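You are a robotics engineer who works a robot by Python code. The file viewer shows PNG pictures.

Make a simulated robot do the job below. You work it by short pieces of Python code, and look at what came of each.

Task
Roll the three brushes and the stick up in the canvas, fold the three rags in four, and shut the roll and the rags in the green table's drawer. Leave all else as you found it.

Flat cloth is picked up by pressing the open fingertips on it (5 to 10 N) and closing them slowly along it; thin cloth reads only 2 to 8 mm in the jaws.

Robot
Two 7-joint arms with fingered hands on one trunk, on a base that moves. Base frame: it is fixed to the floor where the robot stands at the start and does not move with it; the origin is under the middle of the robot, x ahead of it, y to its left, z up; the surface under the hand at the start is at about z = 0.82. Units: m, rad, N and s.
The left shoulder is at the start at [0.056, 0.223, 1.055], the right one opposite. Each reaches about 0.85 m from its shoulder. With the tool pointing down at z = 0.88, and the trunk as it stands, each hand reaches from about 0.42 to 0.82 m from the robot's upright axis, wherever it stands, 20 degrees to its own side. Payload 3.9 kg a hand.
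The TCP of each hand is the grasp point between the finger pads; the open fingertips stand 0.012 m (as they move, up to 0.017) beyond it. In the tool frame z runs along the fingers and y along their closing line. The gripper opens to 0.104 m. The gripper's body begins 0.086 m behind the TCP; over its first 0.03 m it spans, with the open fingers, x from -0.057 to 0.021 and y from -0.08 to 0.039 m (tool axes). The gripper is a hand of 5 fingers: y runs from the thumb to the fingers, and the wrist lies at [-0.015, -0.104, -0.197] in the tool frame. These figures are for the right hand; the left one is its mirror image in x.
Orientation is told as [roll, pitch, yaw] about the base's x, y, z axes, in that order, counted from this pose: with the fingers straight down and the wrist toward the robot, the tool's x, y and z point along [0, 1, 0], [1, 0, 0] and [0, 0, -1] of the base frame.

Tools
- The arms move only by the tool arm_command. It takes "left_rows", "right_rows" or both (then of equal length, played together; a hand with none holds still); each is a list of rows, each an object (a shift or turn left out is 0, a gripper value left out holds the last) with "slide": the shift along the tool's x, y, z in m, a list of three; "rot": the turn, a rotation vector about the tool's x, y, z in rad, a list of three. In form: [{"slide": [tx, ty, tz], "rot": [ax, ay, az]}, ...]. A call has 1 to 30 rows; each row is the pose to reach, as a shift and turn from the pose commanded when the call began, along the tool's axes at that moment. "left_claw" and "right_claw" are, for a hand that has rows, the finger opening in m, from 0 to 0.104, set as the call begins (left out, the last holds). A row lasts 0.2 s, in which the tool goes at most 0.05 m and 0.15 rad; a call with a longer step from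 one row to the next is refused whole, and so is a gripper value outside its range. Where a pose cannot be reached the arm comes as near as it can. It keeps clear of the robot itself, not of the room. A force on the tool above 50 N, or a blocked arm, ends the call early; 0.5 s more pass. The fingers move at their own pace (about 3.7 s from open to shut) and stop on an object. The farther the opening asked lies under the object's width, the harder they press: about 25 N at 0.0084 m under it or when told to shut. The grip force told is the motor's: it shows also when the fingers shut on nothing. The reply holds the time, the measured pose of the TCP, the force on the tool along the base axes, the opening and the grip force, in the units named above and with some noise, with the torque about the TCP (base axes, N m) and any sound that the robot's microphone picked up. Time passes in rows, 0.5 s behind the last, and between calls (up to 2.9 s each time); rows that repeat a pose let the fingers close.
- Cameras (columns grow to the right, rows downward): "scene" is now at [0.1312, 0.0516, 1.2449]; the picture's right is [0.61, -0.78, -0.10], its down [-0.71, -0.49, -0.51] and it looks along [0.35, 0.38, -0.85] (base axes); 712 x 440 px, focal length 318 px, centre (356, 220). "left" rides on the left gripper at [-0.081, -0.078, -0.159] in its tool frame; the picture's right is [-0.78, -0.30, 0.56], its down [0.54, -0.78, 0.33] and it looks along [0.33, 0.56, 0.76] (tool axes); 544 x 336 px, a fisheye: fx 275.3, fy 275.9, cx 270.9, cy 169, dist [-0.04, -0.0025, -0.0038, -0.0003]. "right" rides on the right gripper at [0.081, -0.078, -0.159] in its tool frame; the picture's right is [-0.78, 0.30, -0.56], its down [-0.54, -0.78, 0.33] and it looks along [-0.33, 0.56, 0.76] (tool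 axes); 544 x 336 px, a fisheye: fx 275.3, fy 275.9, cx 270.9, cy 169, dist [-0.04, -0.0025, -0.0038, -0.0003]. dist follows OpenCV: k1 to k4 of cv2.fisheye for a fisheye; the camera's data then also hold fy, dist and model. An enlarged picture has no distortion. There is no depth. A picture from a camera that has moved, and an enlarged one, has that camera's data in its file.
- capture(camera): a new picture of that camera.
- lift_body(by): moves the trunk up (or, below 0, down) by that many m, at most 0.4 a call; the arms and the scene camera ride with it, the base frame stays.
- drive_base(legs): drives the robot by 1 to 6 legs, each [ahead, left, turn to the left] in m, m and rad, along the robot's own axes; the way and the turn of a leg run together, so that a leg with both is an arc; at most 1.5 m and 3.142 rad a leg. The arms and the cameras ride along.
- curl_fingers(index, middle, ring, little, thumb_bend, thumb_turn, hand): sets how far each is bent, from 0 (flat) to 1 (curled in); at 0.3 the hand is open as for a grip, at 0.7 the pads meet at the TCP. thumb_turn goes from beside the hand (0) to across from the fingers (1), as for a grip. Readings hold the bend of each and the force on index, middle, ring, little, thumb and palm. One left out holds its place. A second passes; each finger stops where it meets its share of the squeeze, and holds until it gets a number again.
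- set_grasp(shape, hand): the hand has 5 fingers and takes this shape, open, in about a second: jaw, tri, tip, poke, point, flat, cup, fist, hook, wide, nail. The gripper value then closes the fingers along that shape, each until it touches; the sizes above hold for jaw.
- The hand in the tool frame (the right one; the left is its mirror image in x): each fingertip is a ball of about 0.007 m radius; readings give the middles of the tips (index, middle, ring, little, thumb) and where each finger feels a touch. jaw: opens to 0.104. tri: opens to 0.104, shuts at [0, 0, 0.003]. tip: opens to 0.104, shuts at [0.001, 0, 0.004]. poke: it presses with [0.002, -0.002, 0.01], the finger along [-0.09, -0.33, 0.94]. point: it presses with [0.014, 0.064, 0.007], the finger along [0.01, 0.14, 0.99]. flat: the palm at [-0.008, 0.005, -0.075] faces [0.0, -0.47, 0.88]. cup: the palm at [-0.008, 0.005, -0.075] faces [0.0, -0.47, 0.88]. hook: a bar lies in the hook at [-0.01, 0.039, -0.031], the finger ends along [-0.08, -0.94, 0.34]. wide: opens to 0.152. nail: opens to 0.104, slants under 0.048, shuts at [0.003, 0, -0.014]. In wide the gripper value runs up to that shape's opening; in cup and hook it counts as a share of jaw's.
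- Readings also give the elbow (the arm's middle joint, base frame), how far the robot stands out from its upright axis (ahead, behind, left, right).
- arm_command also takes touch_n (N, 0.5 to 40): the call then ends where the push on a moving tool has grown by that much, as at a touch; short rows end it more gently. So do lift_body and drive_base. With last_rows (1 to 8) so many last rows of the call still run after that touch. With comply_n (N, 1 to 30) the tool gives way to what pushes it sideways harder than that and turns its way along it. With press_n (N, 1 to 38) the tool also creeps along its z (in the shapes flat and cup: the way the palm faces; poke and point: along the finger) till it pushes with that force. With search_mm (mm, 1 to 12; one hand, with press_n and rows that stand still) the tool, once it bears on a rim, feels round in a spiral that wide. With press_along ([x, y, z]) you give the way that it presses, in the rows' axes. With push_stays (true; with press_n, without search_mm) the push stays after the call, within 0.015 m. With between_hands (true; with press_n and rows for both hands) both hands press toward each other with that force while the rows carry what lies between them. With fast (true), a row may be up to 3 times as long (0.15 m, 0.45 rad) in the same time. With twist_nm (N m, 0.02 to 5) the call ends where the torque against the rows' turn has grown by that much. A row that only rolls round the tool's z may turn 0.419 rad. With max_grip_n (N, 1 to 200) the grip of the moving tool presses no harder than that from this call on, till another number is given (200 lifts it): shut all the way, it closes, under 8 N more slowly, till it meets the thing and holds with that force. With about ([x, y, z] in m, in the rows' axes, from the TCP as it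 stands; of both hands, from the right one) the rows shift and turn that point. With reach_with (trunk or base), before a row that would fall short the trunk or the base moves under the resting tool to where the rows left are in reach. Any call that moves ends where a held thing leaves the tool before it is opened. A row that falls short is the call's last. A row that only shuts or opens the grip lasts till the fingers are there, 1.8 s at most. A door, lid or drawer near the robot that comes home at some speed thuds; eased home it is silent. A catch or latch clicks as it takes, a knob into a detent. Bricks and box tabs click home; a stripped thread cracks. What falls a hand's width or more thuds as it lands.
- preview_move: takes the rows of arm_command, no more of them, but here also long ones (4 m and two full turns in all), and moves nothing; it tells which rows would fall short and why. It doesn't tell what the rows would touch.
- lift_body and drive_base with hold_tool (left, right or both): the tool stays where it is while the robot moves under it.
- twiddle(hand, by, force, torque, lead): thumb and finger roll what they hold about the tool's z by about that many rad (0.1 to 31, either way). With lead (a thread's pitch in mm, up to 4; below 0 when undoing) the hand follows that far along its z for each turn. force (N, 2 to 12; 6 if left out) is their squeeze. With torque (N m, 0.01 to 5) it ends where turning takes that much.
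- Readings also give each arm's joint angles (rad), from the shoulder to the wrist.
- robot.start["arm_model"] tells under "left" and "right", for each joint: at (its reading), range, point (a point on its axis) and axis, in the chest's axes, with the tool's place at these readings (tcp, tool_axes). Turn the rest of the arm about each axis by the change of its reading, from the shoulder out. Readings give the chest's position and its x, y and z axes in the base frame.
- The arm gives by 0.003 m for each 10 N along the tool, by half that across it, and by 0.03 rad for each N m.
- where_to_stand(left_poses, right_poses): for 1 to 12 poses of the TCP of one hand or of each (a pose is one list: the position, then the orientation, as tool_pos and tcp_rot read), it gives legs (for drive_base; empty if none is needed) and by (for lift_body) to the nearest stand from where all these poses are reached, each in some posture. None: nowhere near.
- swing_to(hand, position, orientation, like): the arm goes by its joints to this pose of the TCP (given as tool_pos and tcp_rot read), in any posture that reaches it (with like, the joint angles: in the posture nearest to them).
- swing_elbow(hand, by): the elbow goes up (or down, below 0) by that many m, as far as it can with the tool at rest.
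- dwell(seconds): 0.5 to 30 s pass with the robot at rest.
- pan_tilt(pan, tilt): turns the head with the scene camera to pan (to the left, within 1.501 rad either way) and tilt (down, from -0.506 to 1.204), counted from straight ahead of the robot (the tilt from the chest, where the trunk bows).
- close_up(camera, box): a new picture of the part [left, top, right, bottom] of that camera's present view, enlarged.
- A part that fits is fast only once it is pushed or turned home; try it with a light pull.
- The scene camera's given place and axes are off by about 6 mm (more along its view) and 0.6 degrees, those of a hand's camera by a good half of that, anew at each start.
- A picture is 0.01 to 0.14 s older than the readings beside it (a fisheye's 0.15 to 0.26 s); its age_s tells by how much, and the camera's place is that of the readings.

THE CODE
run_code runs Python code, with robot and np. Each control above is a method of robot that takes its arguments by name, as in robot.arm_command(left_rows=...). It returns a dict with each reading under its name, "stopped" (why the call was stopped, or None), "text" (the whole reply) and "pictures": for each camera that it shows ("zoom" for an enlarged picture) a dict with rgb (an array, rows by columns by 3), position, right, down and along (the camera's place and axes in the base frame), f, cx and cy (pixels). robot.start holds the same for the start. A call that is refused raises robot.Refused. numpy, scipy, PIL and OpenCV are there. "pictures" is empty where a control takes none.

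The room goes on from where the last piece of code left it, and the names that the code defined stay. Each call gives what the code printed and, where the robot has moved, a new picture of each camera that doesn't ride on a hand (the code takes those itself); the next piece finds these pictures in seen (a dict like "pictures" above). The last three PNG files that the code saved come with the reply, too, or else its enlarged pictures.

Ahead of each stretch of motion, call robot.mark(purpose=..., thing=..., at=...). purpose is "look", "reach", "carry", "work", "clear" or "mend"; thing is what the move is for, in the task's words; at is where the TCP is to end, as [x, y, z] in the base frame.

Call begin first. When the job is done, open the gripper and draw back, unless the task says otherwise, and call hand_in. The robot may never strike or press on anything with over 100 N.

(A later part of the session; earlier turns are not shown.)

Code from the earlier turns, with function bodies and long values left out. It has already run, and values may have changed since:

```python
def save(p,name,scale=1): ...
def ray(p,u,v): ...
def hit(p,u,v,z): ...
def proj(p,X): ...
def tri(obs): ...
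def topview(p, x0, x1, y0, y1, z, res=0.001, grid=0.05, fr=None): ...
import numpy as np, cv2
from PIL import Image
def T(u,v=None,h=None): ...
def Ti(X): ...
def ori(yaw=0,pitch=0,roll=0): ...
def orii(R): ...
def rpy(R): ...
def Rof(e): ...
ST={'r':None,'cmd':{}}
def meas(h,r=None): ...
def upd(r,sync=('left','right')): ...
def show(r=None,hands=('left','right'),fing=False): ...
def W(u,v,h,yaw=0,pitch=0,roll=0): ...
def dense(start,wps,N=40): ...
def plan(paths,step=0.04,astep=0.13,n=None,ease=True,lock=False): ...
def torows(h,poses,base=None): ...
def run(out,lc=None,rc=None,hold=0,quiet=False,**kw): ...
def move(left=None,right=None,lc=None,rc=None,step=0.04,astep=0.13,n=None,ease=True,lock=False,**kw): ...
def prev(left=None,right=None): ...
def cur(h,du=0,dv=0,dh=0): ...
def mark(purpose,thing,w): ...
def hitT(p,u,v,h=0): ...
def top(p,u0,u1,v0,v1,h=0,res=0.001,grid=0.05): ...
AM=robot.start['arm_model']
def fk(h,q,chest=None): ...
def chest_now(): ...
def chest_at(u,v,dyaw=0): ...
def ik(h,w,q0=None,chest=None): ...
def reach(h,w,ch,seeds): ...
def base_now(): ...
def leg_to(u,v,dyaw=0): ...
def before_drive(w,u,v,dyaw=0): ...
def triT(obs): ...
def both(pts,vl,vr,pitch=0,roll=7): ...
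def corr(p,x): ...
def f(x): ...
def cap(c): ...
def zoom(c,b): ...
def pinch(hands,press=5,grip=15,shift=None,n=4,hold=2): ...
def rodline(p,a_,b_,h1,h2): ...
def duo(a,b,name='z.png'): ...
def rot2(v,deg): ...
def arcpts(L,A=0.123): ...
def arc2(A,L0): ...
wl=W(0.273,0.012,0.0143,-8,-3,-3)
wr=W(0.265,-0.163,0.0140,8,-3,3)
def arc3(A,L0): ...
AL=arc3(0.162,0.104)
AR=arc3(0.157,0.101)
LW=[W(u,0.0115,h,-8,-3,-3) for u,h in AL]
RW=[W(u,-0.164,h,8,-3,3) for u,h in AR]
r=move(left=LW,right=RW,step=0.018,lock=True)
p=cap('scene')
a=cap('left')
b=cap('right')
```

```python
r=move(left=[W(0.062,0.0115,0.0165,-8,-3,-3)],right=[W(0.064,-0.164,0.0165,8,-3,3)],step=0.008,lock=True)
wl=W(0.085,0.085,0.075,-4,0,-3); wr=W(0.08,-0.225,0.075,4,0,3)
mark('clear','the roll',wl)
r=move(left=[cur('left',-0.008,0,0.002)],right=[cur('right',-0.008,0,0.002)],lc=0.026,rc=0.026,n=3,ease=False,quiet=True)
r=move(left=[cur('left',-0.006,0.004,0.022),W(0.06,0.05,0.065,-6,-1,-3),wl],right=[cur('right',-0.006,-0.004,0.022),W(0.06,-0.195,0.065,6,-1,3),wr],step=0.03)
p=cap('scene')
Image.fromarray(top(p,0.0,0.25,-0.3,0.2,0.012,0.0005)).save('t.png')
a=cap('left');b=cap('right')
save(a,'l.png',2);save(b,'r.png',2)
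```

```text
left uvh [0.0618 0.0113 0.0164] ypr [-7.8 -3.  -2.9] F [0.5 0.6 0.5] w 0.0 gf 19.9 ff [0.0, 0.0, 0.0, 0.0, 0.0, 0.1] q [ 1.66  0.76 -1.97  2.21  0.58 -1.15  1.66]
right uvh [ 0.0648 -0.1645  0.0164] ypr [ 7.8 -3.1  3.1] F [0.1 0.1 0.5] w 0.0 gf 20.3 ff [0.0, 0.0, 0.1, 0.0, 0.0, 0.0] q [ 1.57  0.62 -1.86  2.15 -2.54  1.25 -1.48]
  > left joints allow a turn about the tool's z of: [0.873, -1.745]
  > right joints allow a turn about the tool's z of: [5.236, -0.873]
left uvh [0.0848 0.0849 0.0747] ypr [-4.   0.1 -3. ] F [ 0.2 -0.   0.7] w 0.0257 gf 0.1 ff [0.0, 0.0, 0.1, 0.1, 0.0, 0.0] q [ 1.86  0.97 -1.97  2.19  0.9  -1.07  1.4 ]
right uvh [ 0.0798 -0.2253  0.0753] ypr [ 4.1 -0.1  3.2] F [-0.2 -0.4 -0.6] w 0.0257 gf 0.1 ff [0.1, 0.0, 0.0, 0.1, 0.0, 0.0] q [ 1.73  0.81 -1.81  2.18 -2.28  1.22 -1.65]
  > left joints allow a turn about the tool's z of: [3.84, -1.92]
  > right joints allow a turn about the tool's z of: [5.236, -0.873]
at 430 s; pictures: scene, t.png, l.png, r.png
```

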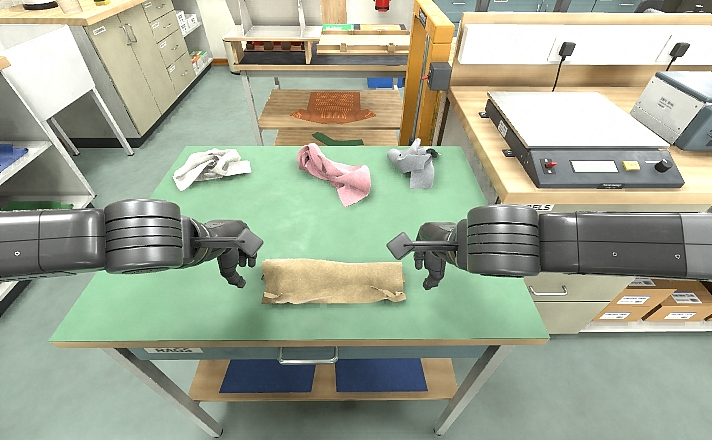

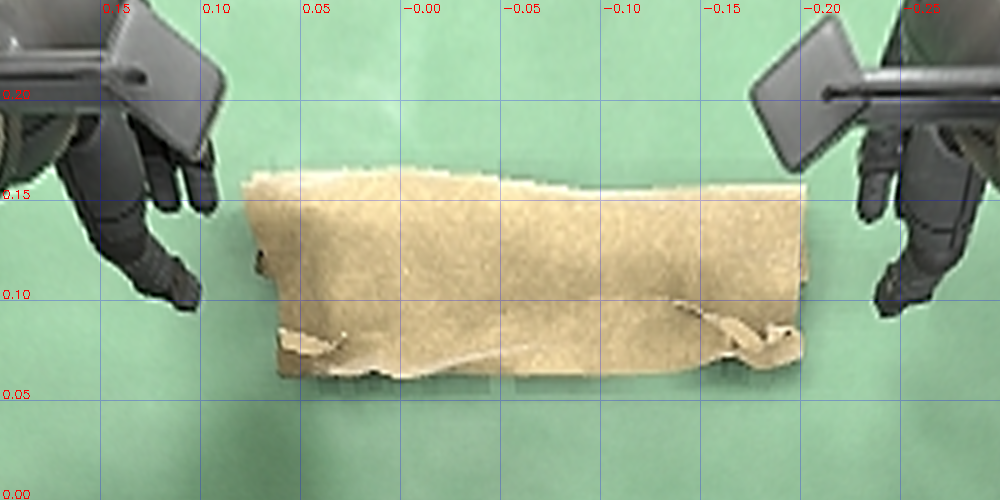

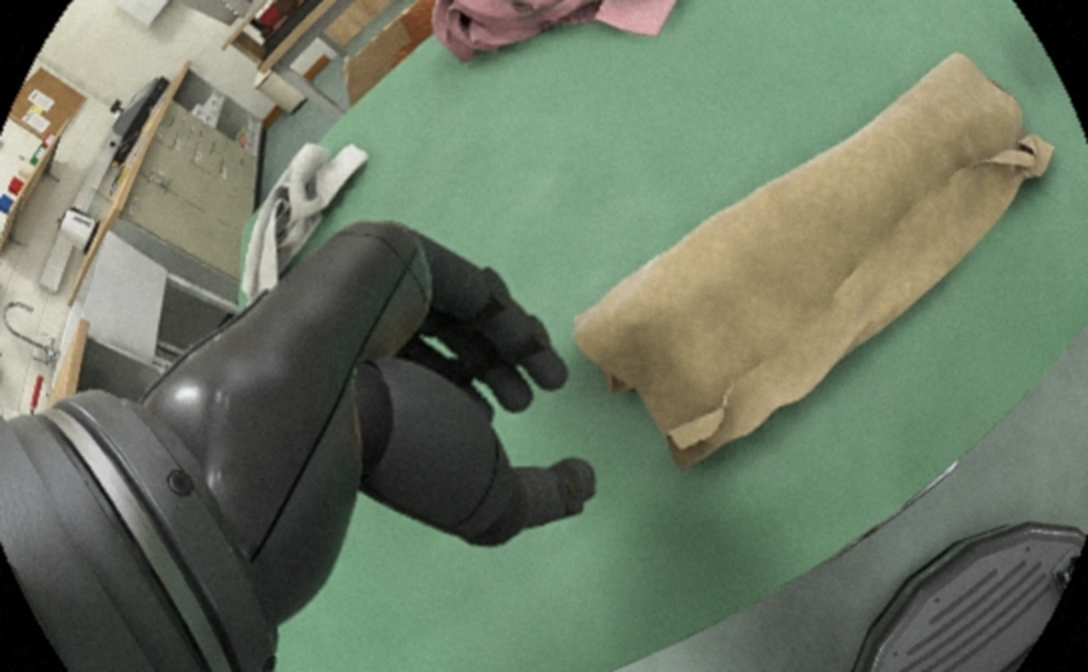

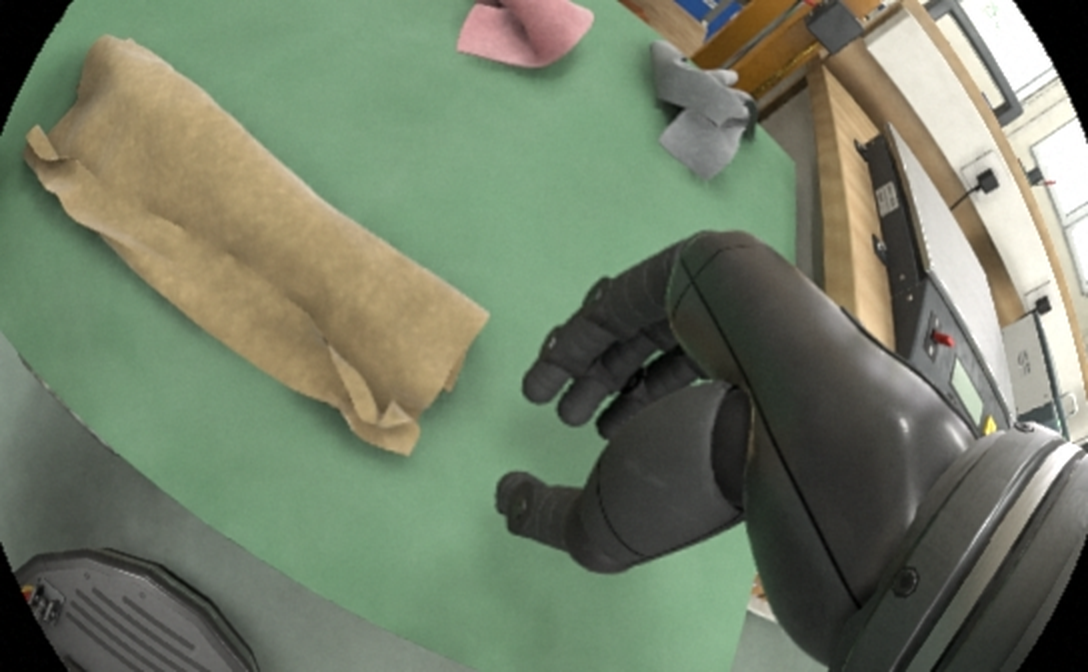

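```python
z=zoom('scene',(250,235,420,325)); save(z,'z.png',1)
pl=cap('left');pr=cap('right')
ims=[top(q,0.04,0.19,-0.23,0.10,0.012,0.00033) for q in (z,pl,pr)]
Image.fromarray(np.vstack(ims)).save('t.png')
print(Ti(pl['position']),Ti(pr['position']),Ti(z['position']))
```

```text
[0.0016 0.0179 0.2367] [-0.0029 -0.1584  0.239 ] [-0.2481 -0.101   0.5175]
at 430 s; pictures: z.png, t.png
```

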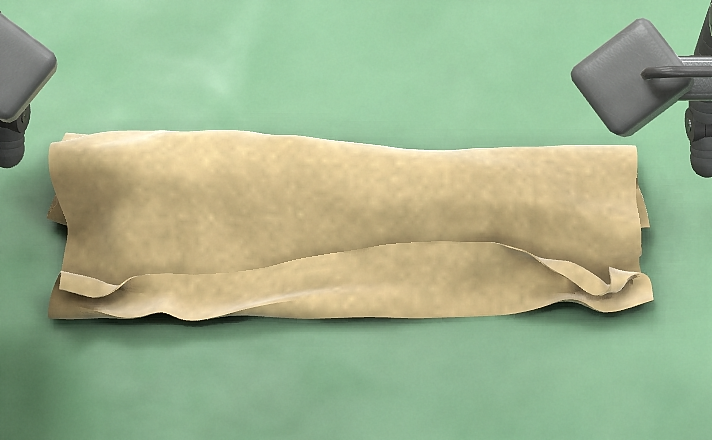

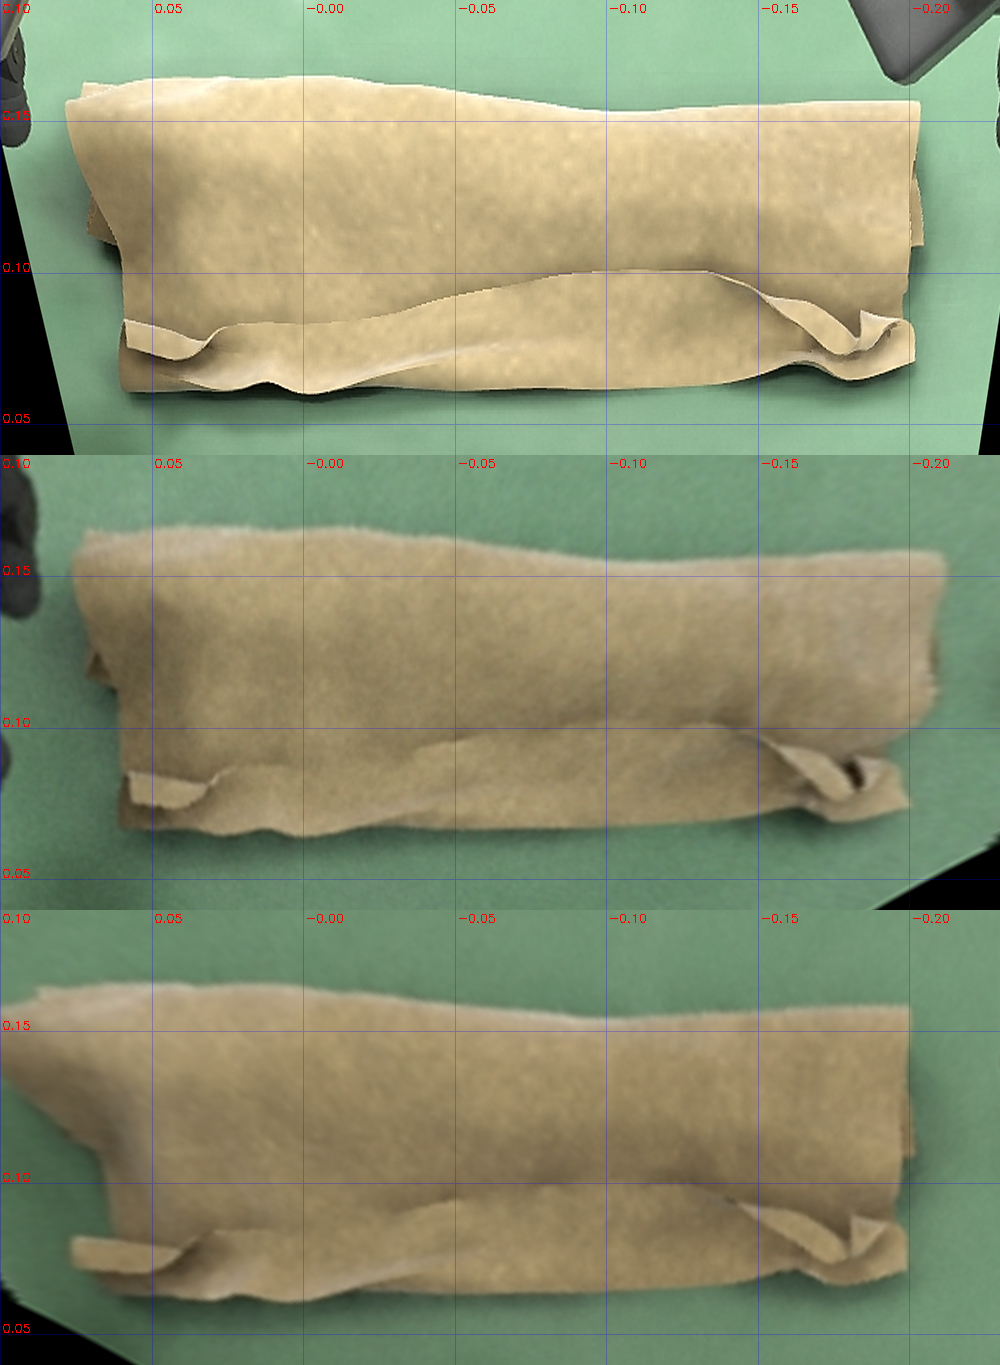

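```python
w=W(0.1335,-0.061,0.0148,7,0,0)
mark('reach','the roll',w)
r=move(right=[W(0.12,-0.12,0.075,6,0,1),W(0.1335,-0.064,0.05,7,0,0),W(0.1335,-0.061,0.03,7,0,0)],left=[W(0.12,0.17,0.08,-4,0,-3)],rc=0.054,step=0.03)
r=move(right=[w],step=0.008)
show(hands=['right'],fing=True)
a=cap('right')
if abs(r['right_ft_force'][2])<4 and not r['stopped']:
    r=move(right=[cur('right')],rc=0.022,max_grip_n=3.5,n=1,hold=1,ease=False)
    if not r['stopped']:
        mark('carry','the roll',W(0.06,-0.288,0.016,7,0,0))
        r=move(right=[cur('right',0,0,0.03),cur('right',0.0,-0.02,0.075)],step=0.02)
b=cap('right'); c=cap('left')
z=zoom('scene',(230,200,440,330)); save(z,'z.png',1)
duo(a,b,'d.png'); save(c,'l.png',2)
```

```text
left uvh [0.1201 0.1692 0.0794] ypr [-4.   0.1 -3. ] F [0.4 0.1 0.4] w 0.0257 gf 0.1 ff [0.1, 0.0, 0.0, 0.1, 0.1, 0.0] q [ 1.94  1.13 -2.02  2.04  1.06 -0.91  1.06]
right uvh [ 0.1339 -0.0607  0.0289] ypr [ 6.9  0.  -0.5] F [-0.1 -0.1 -0.5] w 0.0536 gf 0.1 ff [0.0, 0.0, 0.1, 0.0, 0.0, 0.1] q [ 1.64  0.23 -1.81  1.7  -2.28  1.25 -1.6 ]
  > left joints allow a turn about the tool's z of: [3.491, -2.269]
  > right joints allow a turn about the tool's z of: [1.92, -0.873]
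right uvh [ 0.1333 -0.0606  0.015 ] ypr [ 6.9  0.  -0.1] F [-0.7 -0.6 -0.3] w 0.0541 gf 0.0 ff [0.0, 0.0, 0.0, 0.0, 0.1, 0.0] q [ 1.62  0.23 -1.83  1.69 -2.31  1.24 -1.58]
  > right joints allow a turn about the tool's z of: [1.92, -0.873]
right uvh [ 0.1333 -0.0606  0.015 ] ypr [ 6.9  0.  -0.1] F [-0.7 -0.6 -0.3] w 0.0541 gf 0.0 ff [0.0, 0.0, 0.0, 0.0, 0.1, 0.0] q [ 1.62  0.23 -1.83  1.69 -2.31  1.24 -1.58]
  tips [[0.1658, -0.0503, 0.0108], [0.1686, -0.0677, 0.011], [0.1713, -0.0833, 0.0154], [0.1753, -0.0986, 0.0272], [0.0989, -0.0648, 0.0121]] bend [0.49, 0.49, 0.49, 0.49, 0.5, 1.0]
  > right joints allow a turn about the tool's z of: [1.92, -0.873]
right uvh [ 0.1337 -0.0607  0.0153] ypr [ 6.9  0.  -0.1] F [ 0.5 -1.   2.1] w 0.039 gf 3.5 ff [0.2, 0.1, 0.1, 0.0, 0.2, 0.0] q [ 1.62  0.23 -1.83  1.69 -2.31  1.24 -1.58]
  > right joints allow a turn about the tool's z of: [1.92, -0.873]
right uvh [ 0.1336 -0.0813  0.0891] ypr [ 6.9 -0.1  0. ] F [ 0.   0.  -1.5] w 0.0387 gf 3.2 ff [0.1, 0.1, 0.0, 0.0, 0.2, 0.0] q [ 1.75  0.31 -1.75  1.78 -2.16  1.3  -1.66]
  > right joints allow a turn about the tool's z of: [2.269, -0.873]
at 438 s; pictures: scene, z.png, d.png, l.png
```

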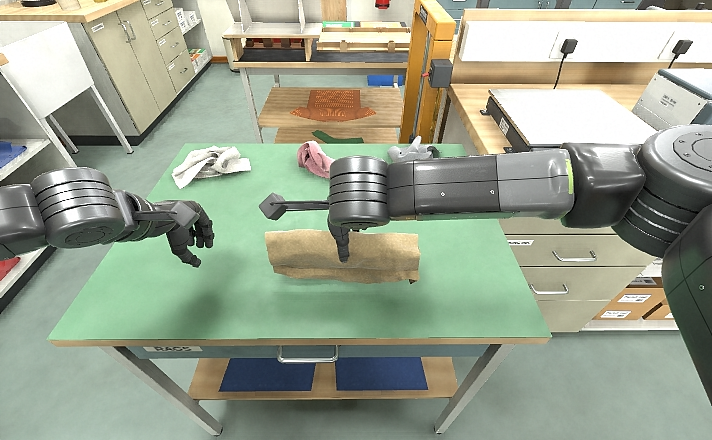

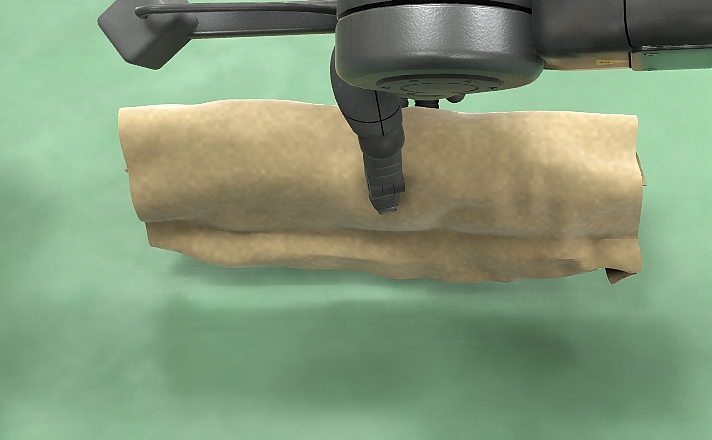

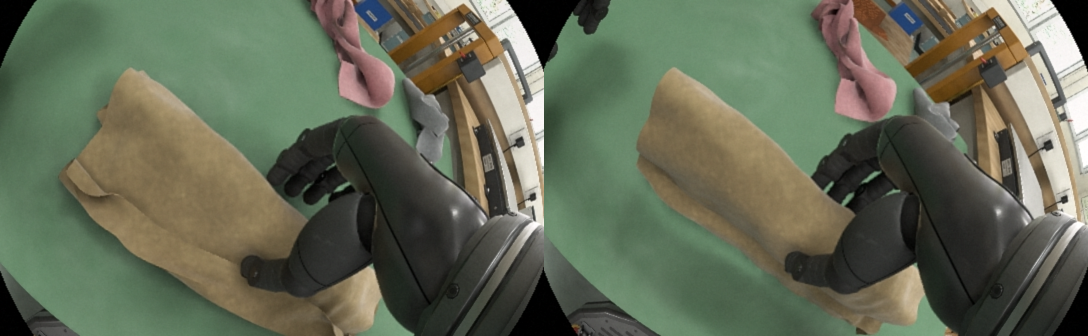

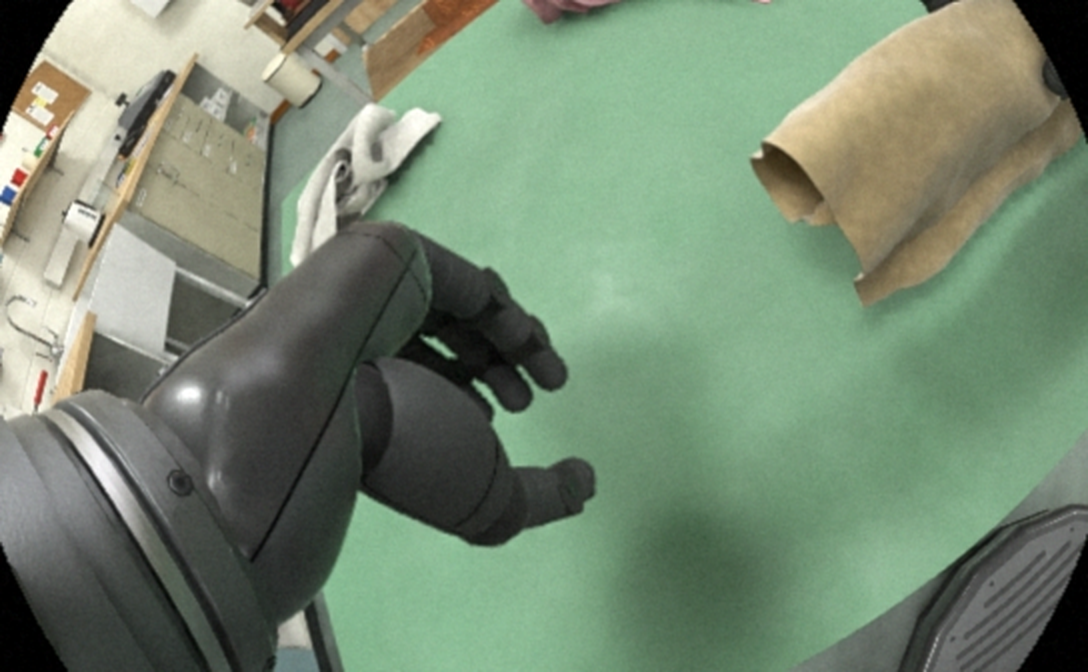

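```python
print(triT([(c,431.5,153),(z,150,245)]))
r=move(right=[W(0.18,-0.2,0.092,7,0,0),W(0.205,-0.278,0.085,7,0,0),W(0.18,-0.288,0.068,7,0,0),W(0.14,-0.288,0.048,7,0,0),W(0.10,-0.288,0.030,7,0,0),W(0.075,-0.288,0.0215,7,0,0),W(0.06,-0.288,0.018,7,0,0)],step=0.02)
if not r['stopped']:
    mark('clear','the roll',W(0.1,-0.27,0.09,7,0,0))
    r=move(right=[cur('right')],rc=0.056,n=2,ease=False)
    r=move(right=[cur('right',0,0,0.04),W(0.16,-0.22,0.10,5,-5,0)],step=0.03)
z=zoom('scene',(360,250,560,360)); save(z,'z.png',1)
p=cap('scene')
Image.fromarray(top(p,-0.02,0.2,-0.46,-0.1,0.012,0.0004)).save('t.png')
save(cap('right'),'r.png',2)
```

```text
(array([0.1108, 0.0429, 0.0311]), [0.0004, 0.0004])
right uvh [ 0.0604 -0.2884  0.0188] ypr [6.9 0.3 0.1] F [ 0.2 -0.3 -0.9] w 0.0387 gf 3.3 ff [0.1, 0.0, 0.0, 0.0, 0.2, 0.0] q [ 1.57  1.   -1.84  2.22 -2.45  1.12 -1.78]
  > right joints allow a turn about the tool's z of: [5.411, -0.698]
right uvh [ 0.0601 -0.2886  0.0189] ypr [6.9 0.4 0.1] F [-0.  -0.2 -0.3] w 0.0564 gf 0.0 ff [0.0, 0.1, 0.0, 0.0, 0.0, 0.0] q [ 1.57  1.   -1.84  2.22 -2.45  1.12 -1.78]
  > right joints allow a turn about the tool's z of: [5.411, -0.698]
right uvh [ 0.1597 -0.2189  0.0996] ypr [ 5.3 -5.3 -0.2] F [-0.2 -0.4 -0.3] w 0.0564 gf 0.1 ff [0.1, 0.0, 0.1, 0.1, 0.0, 0.1] q [ 1.73  0.71 -1.75  1.94 -2.28  1.18 -1.81]
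  > right joints allow a turn about the tool's z of: [5.411, -0.698]
at 445 s; pictures: scene, z.png, t.png, r.png
```

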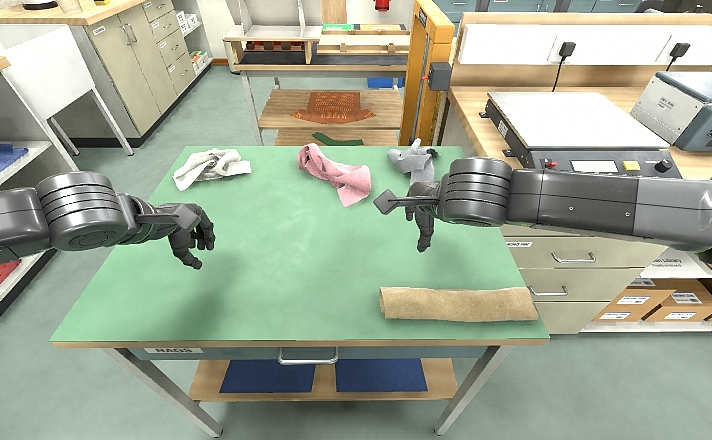

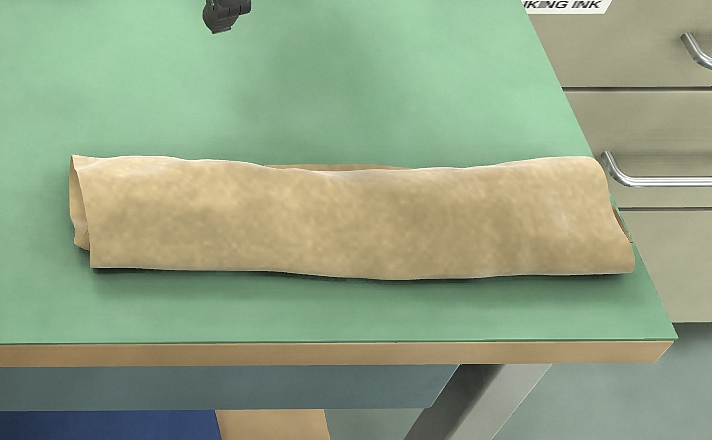

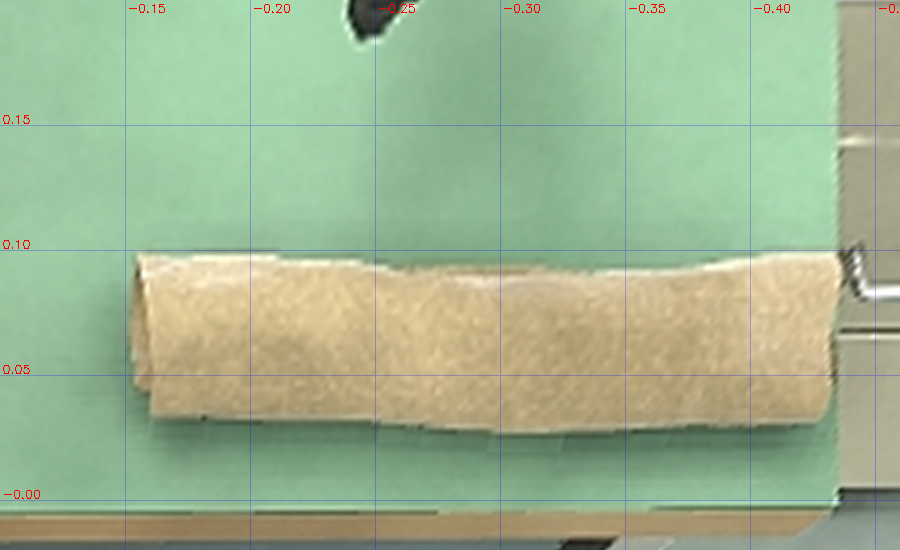

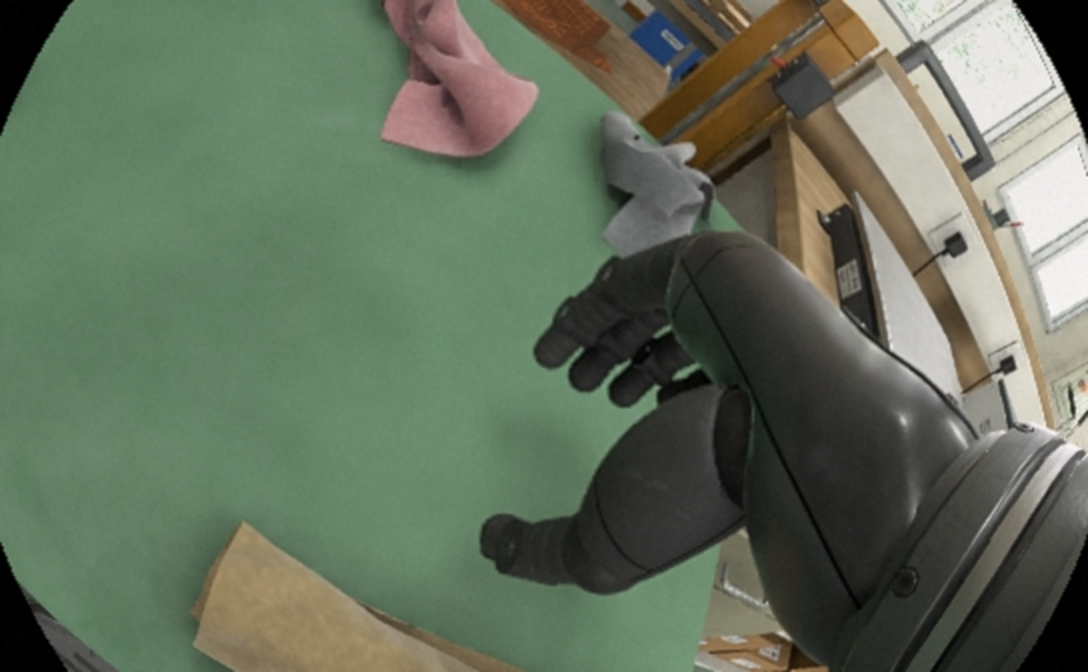

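```python
z1=zoom('scene',(270,130,400,210)); z2=zoom('scene',(150,125,280,205)); z3=zoom('scene',(350,120,480,200))
Image.fromarray(np.vstack([z1['rgb'],z2['rgb'],z3['rgb']])).save('z.png')
Image.fromarray(top(z1,0.3,0.68,-0.2,0.15,0.005,0.0005)).save('t.png')
print(ST['r']['text'])
```

```text
time_s: 445.1
left_tool_pos: [0.4372, 0.5364, 0.8995]
left_tcp_rot: [-0.052, 0.002, 0.068]
left_ft_force: [-0.1, -0.3, 0.5]
left_wrist_torque: [0.06, 0.0, 0.02]
left_grip_width: 0.0257
left_finger_force: 0.1
left_shape: jaw
left_bend: [0.6, 0.6, 0.6, 0.6, 0.6, 1.0]
left_finger forces: [0.0, 0.0, 0.1, 0.0, 0.1, 0.0]
left_fingertips: [[-0.0061, 0.0199, 0.0042], [0.0108, 0.0202, 0.0039], [0.0278, 0.0199, -0.0005], [0.0419, 0.022, -0.0124], [-0.0006, -0.0215, 0.003]]
left_joint angles: [1.927, 1.131, -2.028, 2.028, 1.049, -0.902, 1.065]
left_elbow: [0.098, 0.736, 1.166]
right_tool_pos: [0.5296, 0.1578, 0.9196]
right_tcp_rot: [-0.004, -0.092, 0.23]
right_ft_force: [-0.1, -0.4, -0.3]
right_wrist_torque: [0.05, -0.05, 0.01]
right_grip_width: 0.0564
right_finger_force: 0.1
right_shape: jaw
right_bend: [0.48, 0.49, 0.48, 0.48, 0.48, 1.0]
right_finger forces: [0.1, 0.0, 0.1, 0.1, 0.0, 0.1]
right_fingertips: [[0.006, 0.0349, 0.0041], [-0.0104, 0.0349, 0.0045], [-0.0284, 0.0366, 0.0003], [-0.0424, 0.0387, -0.0113], [-0.0004, -0.0361, 0.0026]]
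right_joint angles: [1.726, 0.709, -1.749, 1.944, -2.281, 1.176, -1.81]
right_elbow: [0.331, -0.174, 1.149]
right joints allow a turn about the tool's z of: [5.411, -0.698]
trunk travel left (down, up): [-0.249, 0.142]
robot x, y, heading: [-0.0156, 0.2038, 0.14]
stands out: [0.6, 0.39, 0.59, 0.49]
chest position: [-0.022, 0.204, 1.1338]
chest axes: [[0.9881, 0.1337, -0.0754], [-0.1341, 0.991, -0.0007], [0.0746, 0.0108, 0.9972]]
head pan, tilt: [0.0, 0.679]
at 445 s; pictures: z.png, t.png
```

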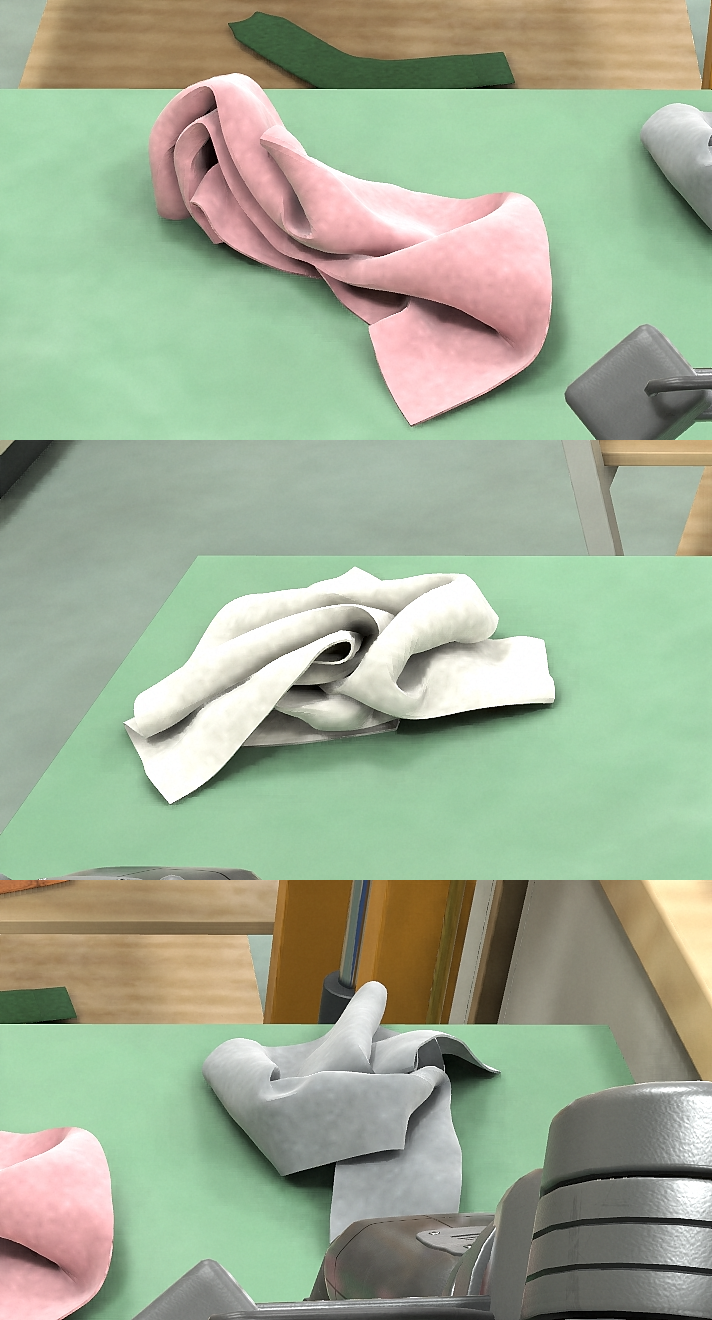

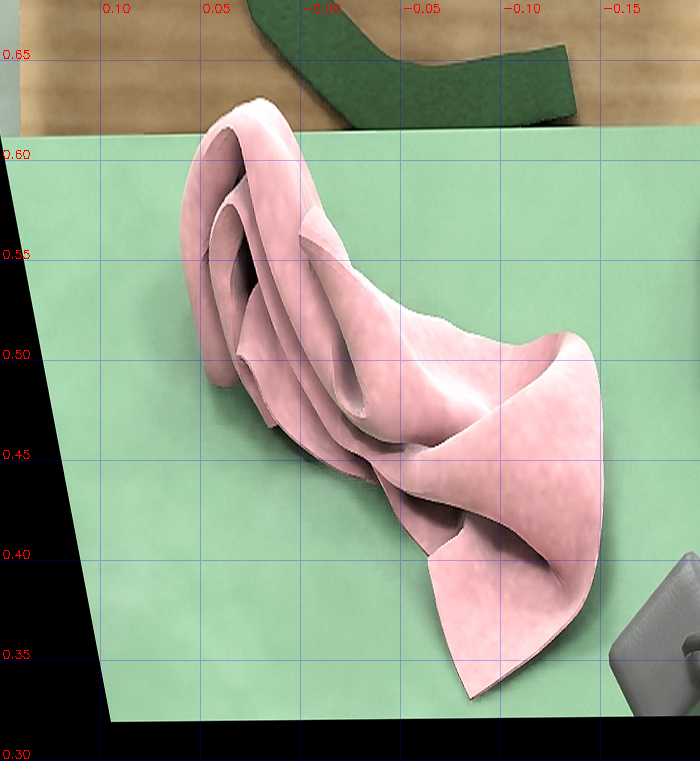

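```python
p=cap('scene')
for px,py in [(2,305),(60,243),(131,152),(97,200)]:
    print((px,py),hitT(p,px,py,-0.82))
z=zoom('scene',(0,20,300,320)); save(z,'z.png',1.5)
z2=zoom('scene',(160,135,260,200))
Image.fromarray(top(z2,0.33,0.66,0.12,0.45,0.003,0.0004)).save('t.png')
print(hitT(z2,*proj(z2,T(0.385,0.33,0.003))[:2],0.003))
pl=cap('left'); zl=zoom('left',(110,40,250,140)); save(zl,'l.png',1)
```

```text
(2, 305) [ 0.558   1.5283 -0.82  ]
(60, 243) [ 0.9471  1.5169 -0.82  ]
(131, 152) [ 1.8861  1.596  -0.82  ]
(97, 200) [ 1.3164  1.5263 -0.82  ]
[0.385 0.33  0.003]
at 445 s; pictures: z.png, t.png, l.png
```

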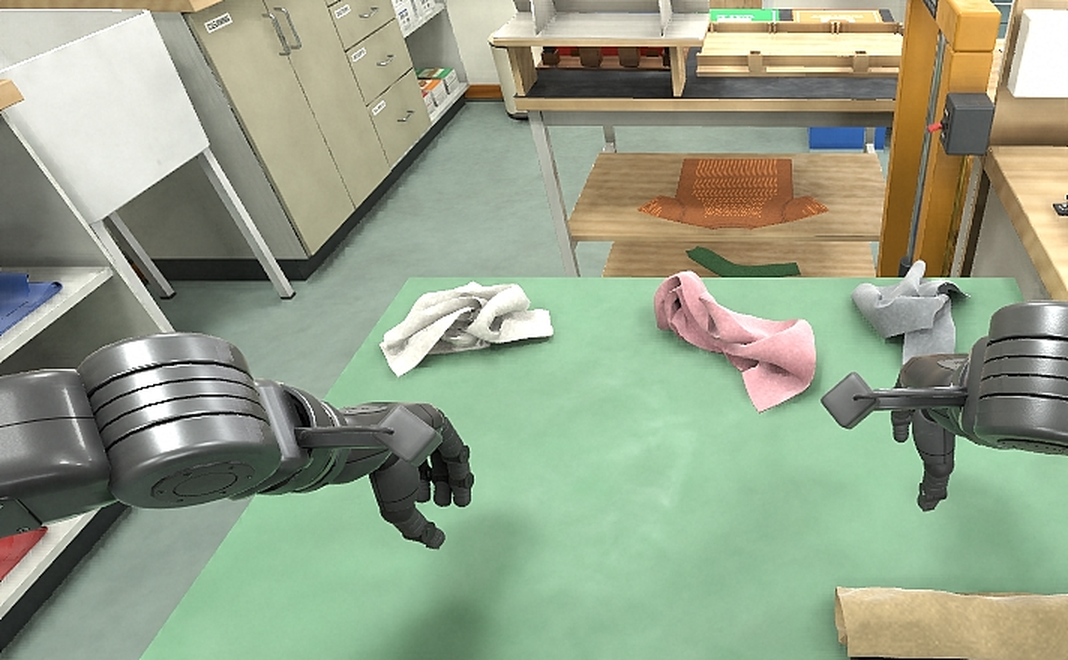

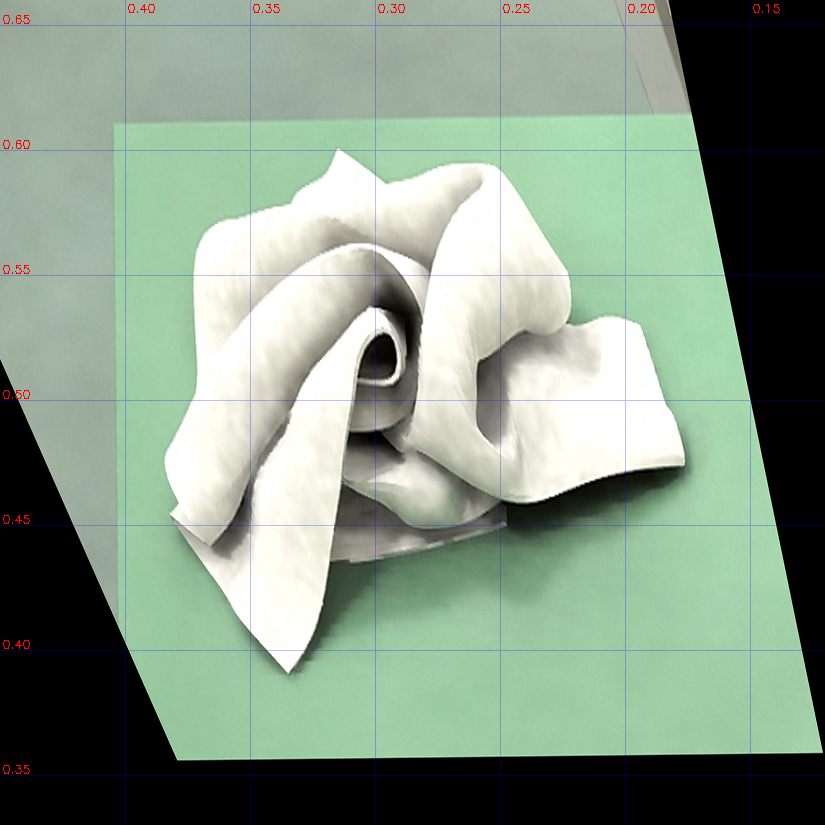

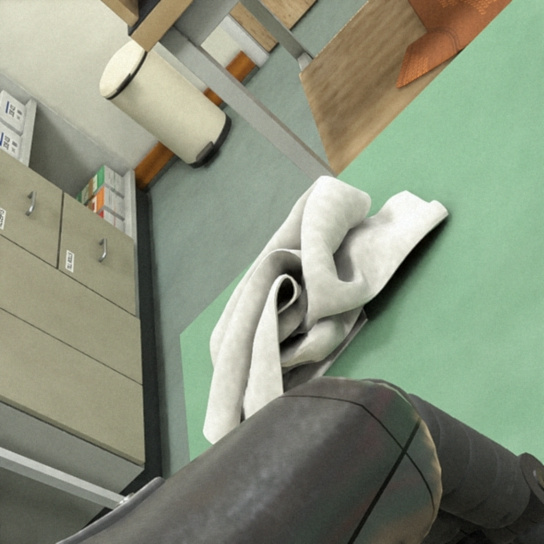

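```python
ch=chest_at(-0.35,0.15)
for y,ro in [(-90,15),(-75,10),(-60,5),(-45,0),(0,0)]:
    q,e=ik('left',W(0.415,0.339,0.014,y,-3,ro),chest=ch); print(y,ro,np.round(q,2),round(e,4))
for y,pi,ro in [(0,-50,0),(-30,-40,-30),(0,-20,-60),(-60,0,30),(-90,0,45),(-45,-45,0)]:
    q,e=ik('left',W(0.2,0.2,0.43,y,pi,ro),chest=ch); print('high',y,pi,ro,np.round(q,2),round(e,4))
print(np.round(AM['left']['range'],2))
mark('reach','the white rag',W(0.40,0.335,0.07))
r=robot.drive_base(legs=[leg_to(-0.35,0.15)]); upd(r); show(); print(base_now())
```

```text
-90 15 [ 1.47  0.17 -1.59  0.13  2.35 -1.07 -1.91] 0.0528
-75 10 [ 1.47  0.16 -1.48  0.13  2.19 -1.   -1.63] 0.0442
-60 5 [ 1.47  0.15 -1.51  0.13  2.18 -0.93 -1.34] 0.0366
-45 0 [ 1.47  0.15 -1.51  0.13  2.11 -0.86 -1.04] 0.0289
0 0 [ 1.5   0.16 -1.71  0.4   1.43 -0.7   0.36] 0.0004
high 0 -50 0 [ 2.27  0.51 -1.7   2.    0.61 -1.44  1.62] 0.0
high -30 -40 -30 [ 1.86  0.83 -1.3   1.69  1.8  -0.54  0.38] 0.0001
high 0 -20 -60 [ 2.04  0.88 -1.57  1.81  1.44 -0.45  1.42] 0.0
high -60 0 30 [ 2.28  0.43 -1.54  1.41  1.65 -1.26 -0.14] 0.0001
high -90 0 45 [ 2.13  0.6  -1.4   1.56  1.74 -1.06 -0.73] 0.0001
high -45 -45 0 [ 2.16  0.84 -1.64  1.82  1.39 -0.42  0.58] 0.0001
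[[-1.15  2.97]
 [-0.4   2.57]
 [-2.57  2.57]
 [ 0.03  2.51]
 [-2.86  2.86]
 [-2.01  2.01]
 [-3.    3.  ]]
left uvh [0.1505 0.4191 0.079 ] ypr [-4.5  0.1 -3.1] F [0.4 0.4 0.4] w 0.0257 gf 0.0 ff [0.0, 0.0, 0.0, 0.0, 0.0, 0.1] q [ 1.93  1.13 -2.03  2.03  1.05 -0.9   1.06]
right uvh [0.1856 0.0307 0.0994] ypr [ 4.9 -5.3  0. ] F [-0.5 -0.3 -0.9] w 0.0564 gf 0.1 ff [0.0, 0.0, 0.0, 0.0, 0.0, 0.0] q [ 1.72  0.71 -1.75  1.95 -2.28  1.18 -1.81]
[-0.3467  0.1598 -0.007 ]
at 447 s; pictures: scene
```

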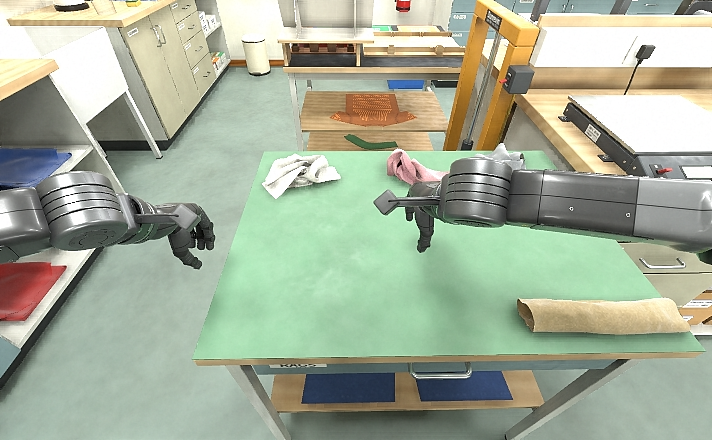

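```python
w=W(0.375,0.345,0.06,-10,-10,0)
mark('reach','the white rag',w)
r=move(left=[w],lc=0.03,step=0.045)
pl=cap('left'); c=proj(pl,T(0.43,0.32,0.01)); print(c)
zl=zoom('left',(c[0]-80,c[1]-80,c[0]+80,c[1]+80)); save(zl,'l.png',1.5)
p=cap('scene'); c=proj(p,T(0.45,0.30,0.01)); z=zoom('scene',(c[0]-60,c[1]-40,c[0]+60,c[1]+35)); save(z,'z.png',1.3)
Image.fromarray(np.hstack([top(zl,0.36,0.56,0.2,0.42,0.003,0.0004),top(z,0.36,0.56,0.2,0.42,0.003,0.0004)])).save('t.png')
```

```text
left uvh [0.3753 0.3445 0.0606] ypr [-10.1  -9.8   0.1] F [0.3 0.5 0.1] w 0.0281 gf 0.0 ff [0.0, 0.0, 0.1, 0.0, 0.0, 0.0] q [ 1.7   0.52 -1.95  1.1   1.25 -0.57  0.72]
  > left joints allow a turn about the tool's z of: [0.0, -1.396]
[304.3674 177.9537]
at 450 s; pictures: scene, l.png, z.png, t.png
```

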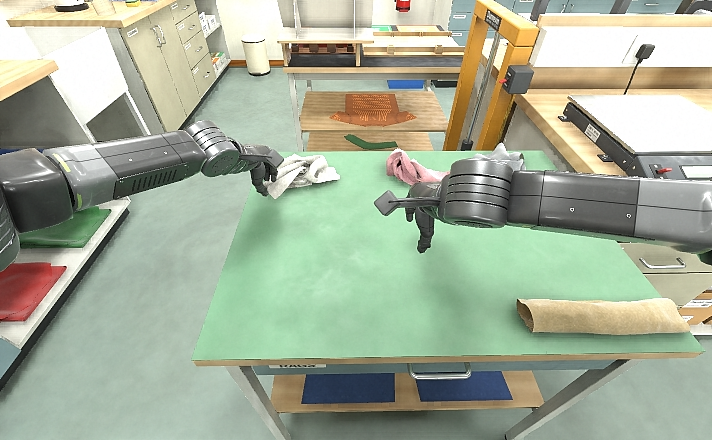

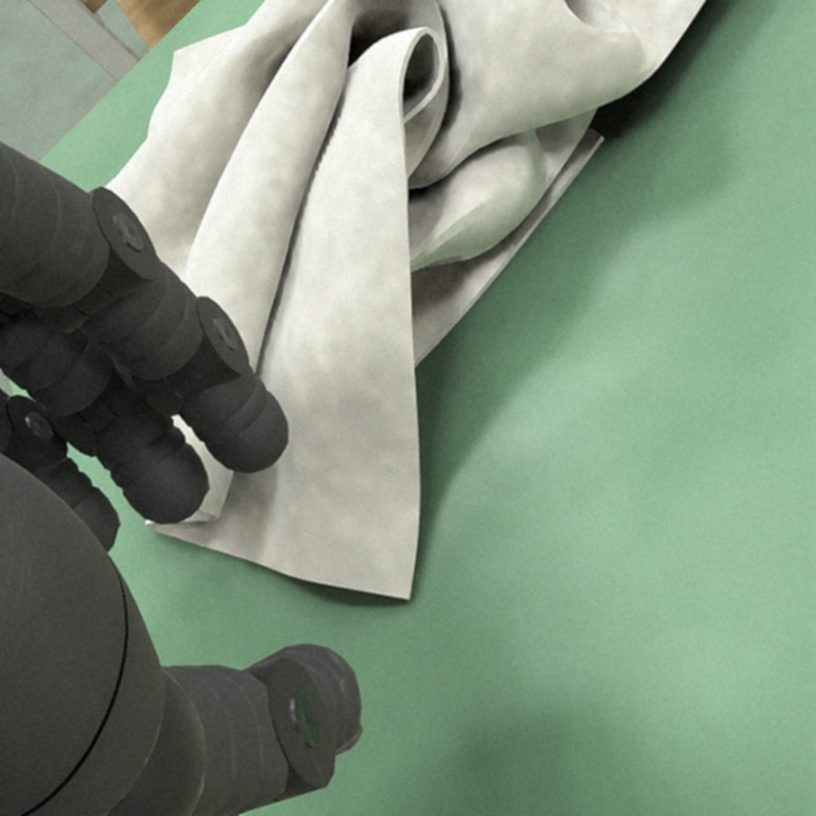

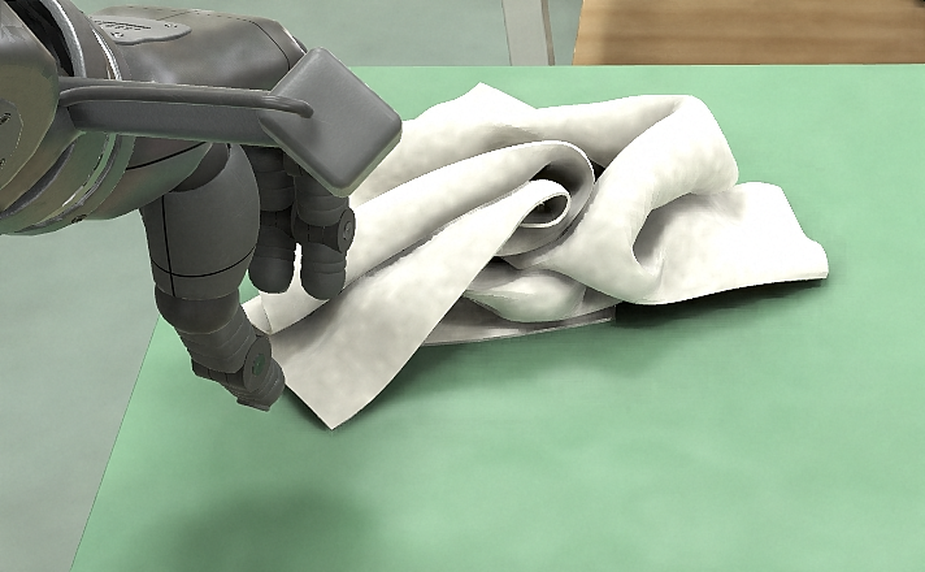

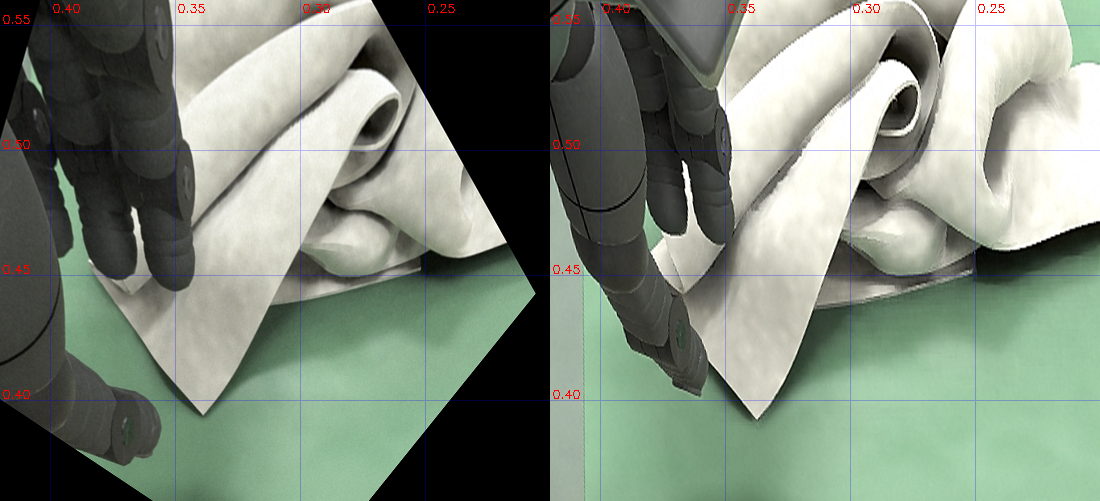

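```python
w=W(0.4195,0.339,0.0155,0,-3,5)
prev(left=[w])
mark('reach','the white rag',w)
r=move(left=[W(0.415,0.339,0.036,-2,-4,4),w],lc=0.027,step=0.018)
show(hands=['left'],fing=True)
mark('work','the white rag',w)
r=pinch(['left'],press=6,grip=20)
if not r['stopped']:
    r=move(left=[cur('left',-0.015,0,0.04)],step=0.02)
pl=cap('left'); save(pl,'l.png',2)
p=cap('scene'); c=proj(p,T(0.45,0.30,0.02)); z=zoom('scene',(c[0]-70,c[1]-45,c[0]+70,c[1]+45)); save(z,'z.png',1.3)
```

```text
every row is in reach
left fingertips at the last pose, as now bent (base frame): [[0.733, 0.744, 0.833], [0.731, 0.761, 0.834], [0.728, 0.777, 0.84], [0.728, 0.79, 0.853], [0.688, 0.743, 0.832]]
left uvh [0.4202 0.3399 0.0159] ypr [ 0.1 -3.4  4.9] F [0.  0.2 0.8] w 0.0265 gf 0.1 ff [0.0, 0.0, 0.0, 0.0, 0.0, 0.1] q [ 1.54  0.15 -1.87  0.44  1.42 -0.71  0.48]
  > left joints allow a turn about the tool's z of: [0.175, -0.349]
left uvh [0.4202 0.3399 0.0159] ypr [ 0.1 -3.4  4.9] F [0.  0.2 0.8] w 0.0265 gf 0.1 ff [0.0, 0.0, 0.0, 0.0, 0.0, 0.1] q [ 1.54  0.15 -1.87  0.44  1.42 -0.71  0.48]
  tips [[0.4419, 0.3338, 0.0127], [0.4405, 0.3508, 0.0139], [0.4408, 0.3682, 0.0196], [0.4416, 0.3822, 0.0329], [0.399, 0.3396, 0.0113]] bend [0.59, 0.6, 0.59, 0.59, 0.6, 1.0]
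  > left joints allow a turn about the tool's z of: [0.175, -0.349]
left uvh [0.4208 0.3391 0.0131] ypr [ 0.1 -3.5  4.7] F [-0.8 -0.2  6.1] w 0.0 gf 19.7 ff [0.1, 0.0, 0.0, 0.0, 0.0, 0.0] q [ 1.53  0.13 -1.86  0.4   1.43 -0.7   0.45]
  > left joints allow a turn about the tool's z of: [0.175, -0.349]
left uvh [0.405  0.3401 0.0497] ypr [ 0.1 -3.4  4.9] F [0.3 0.4 1. ] w 0.0 gf 2.4 ff [0.1, 0.1, 0.0, 0.0, 0.0, 0.0] q [ 1.64  0.27 -1.9   0.72  1.33 -0.78  0.66]
  > left joints allow a turn about the tool's z of: [0.524, -0.698]
at 458 s; pictures: scene, l.png, z.png
```

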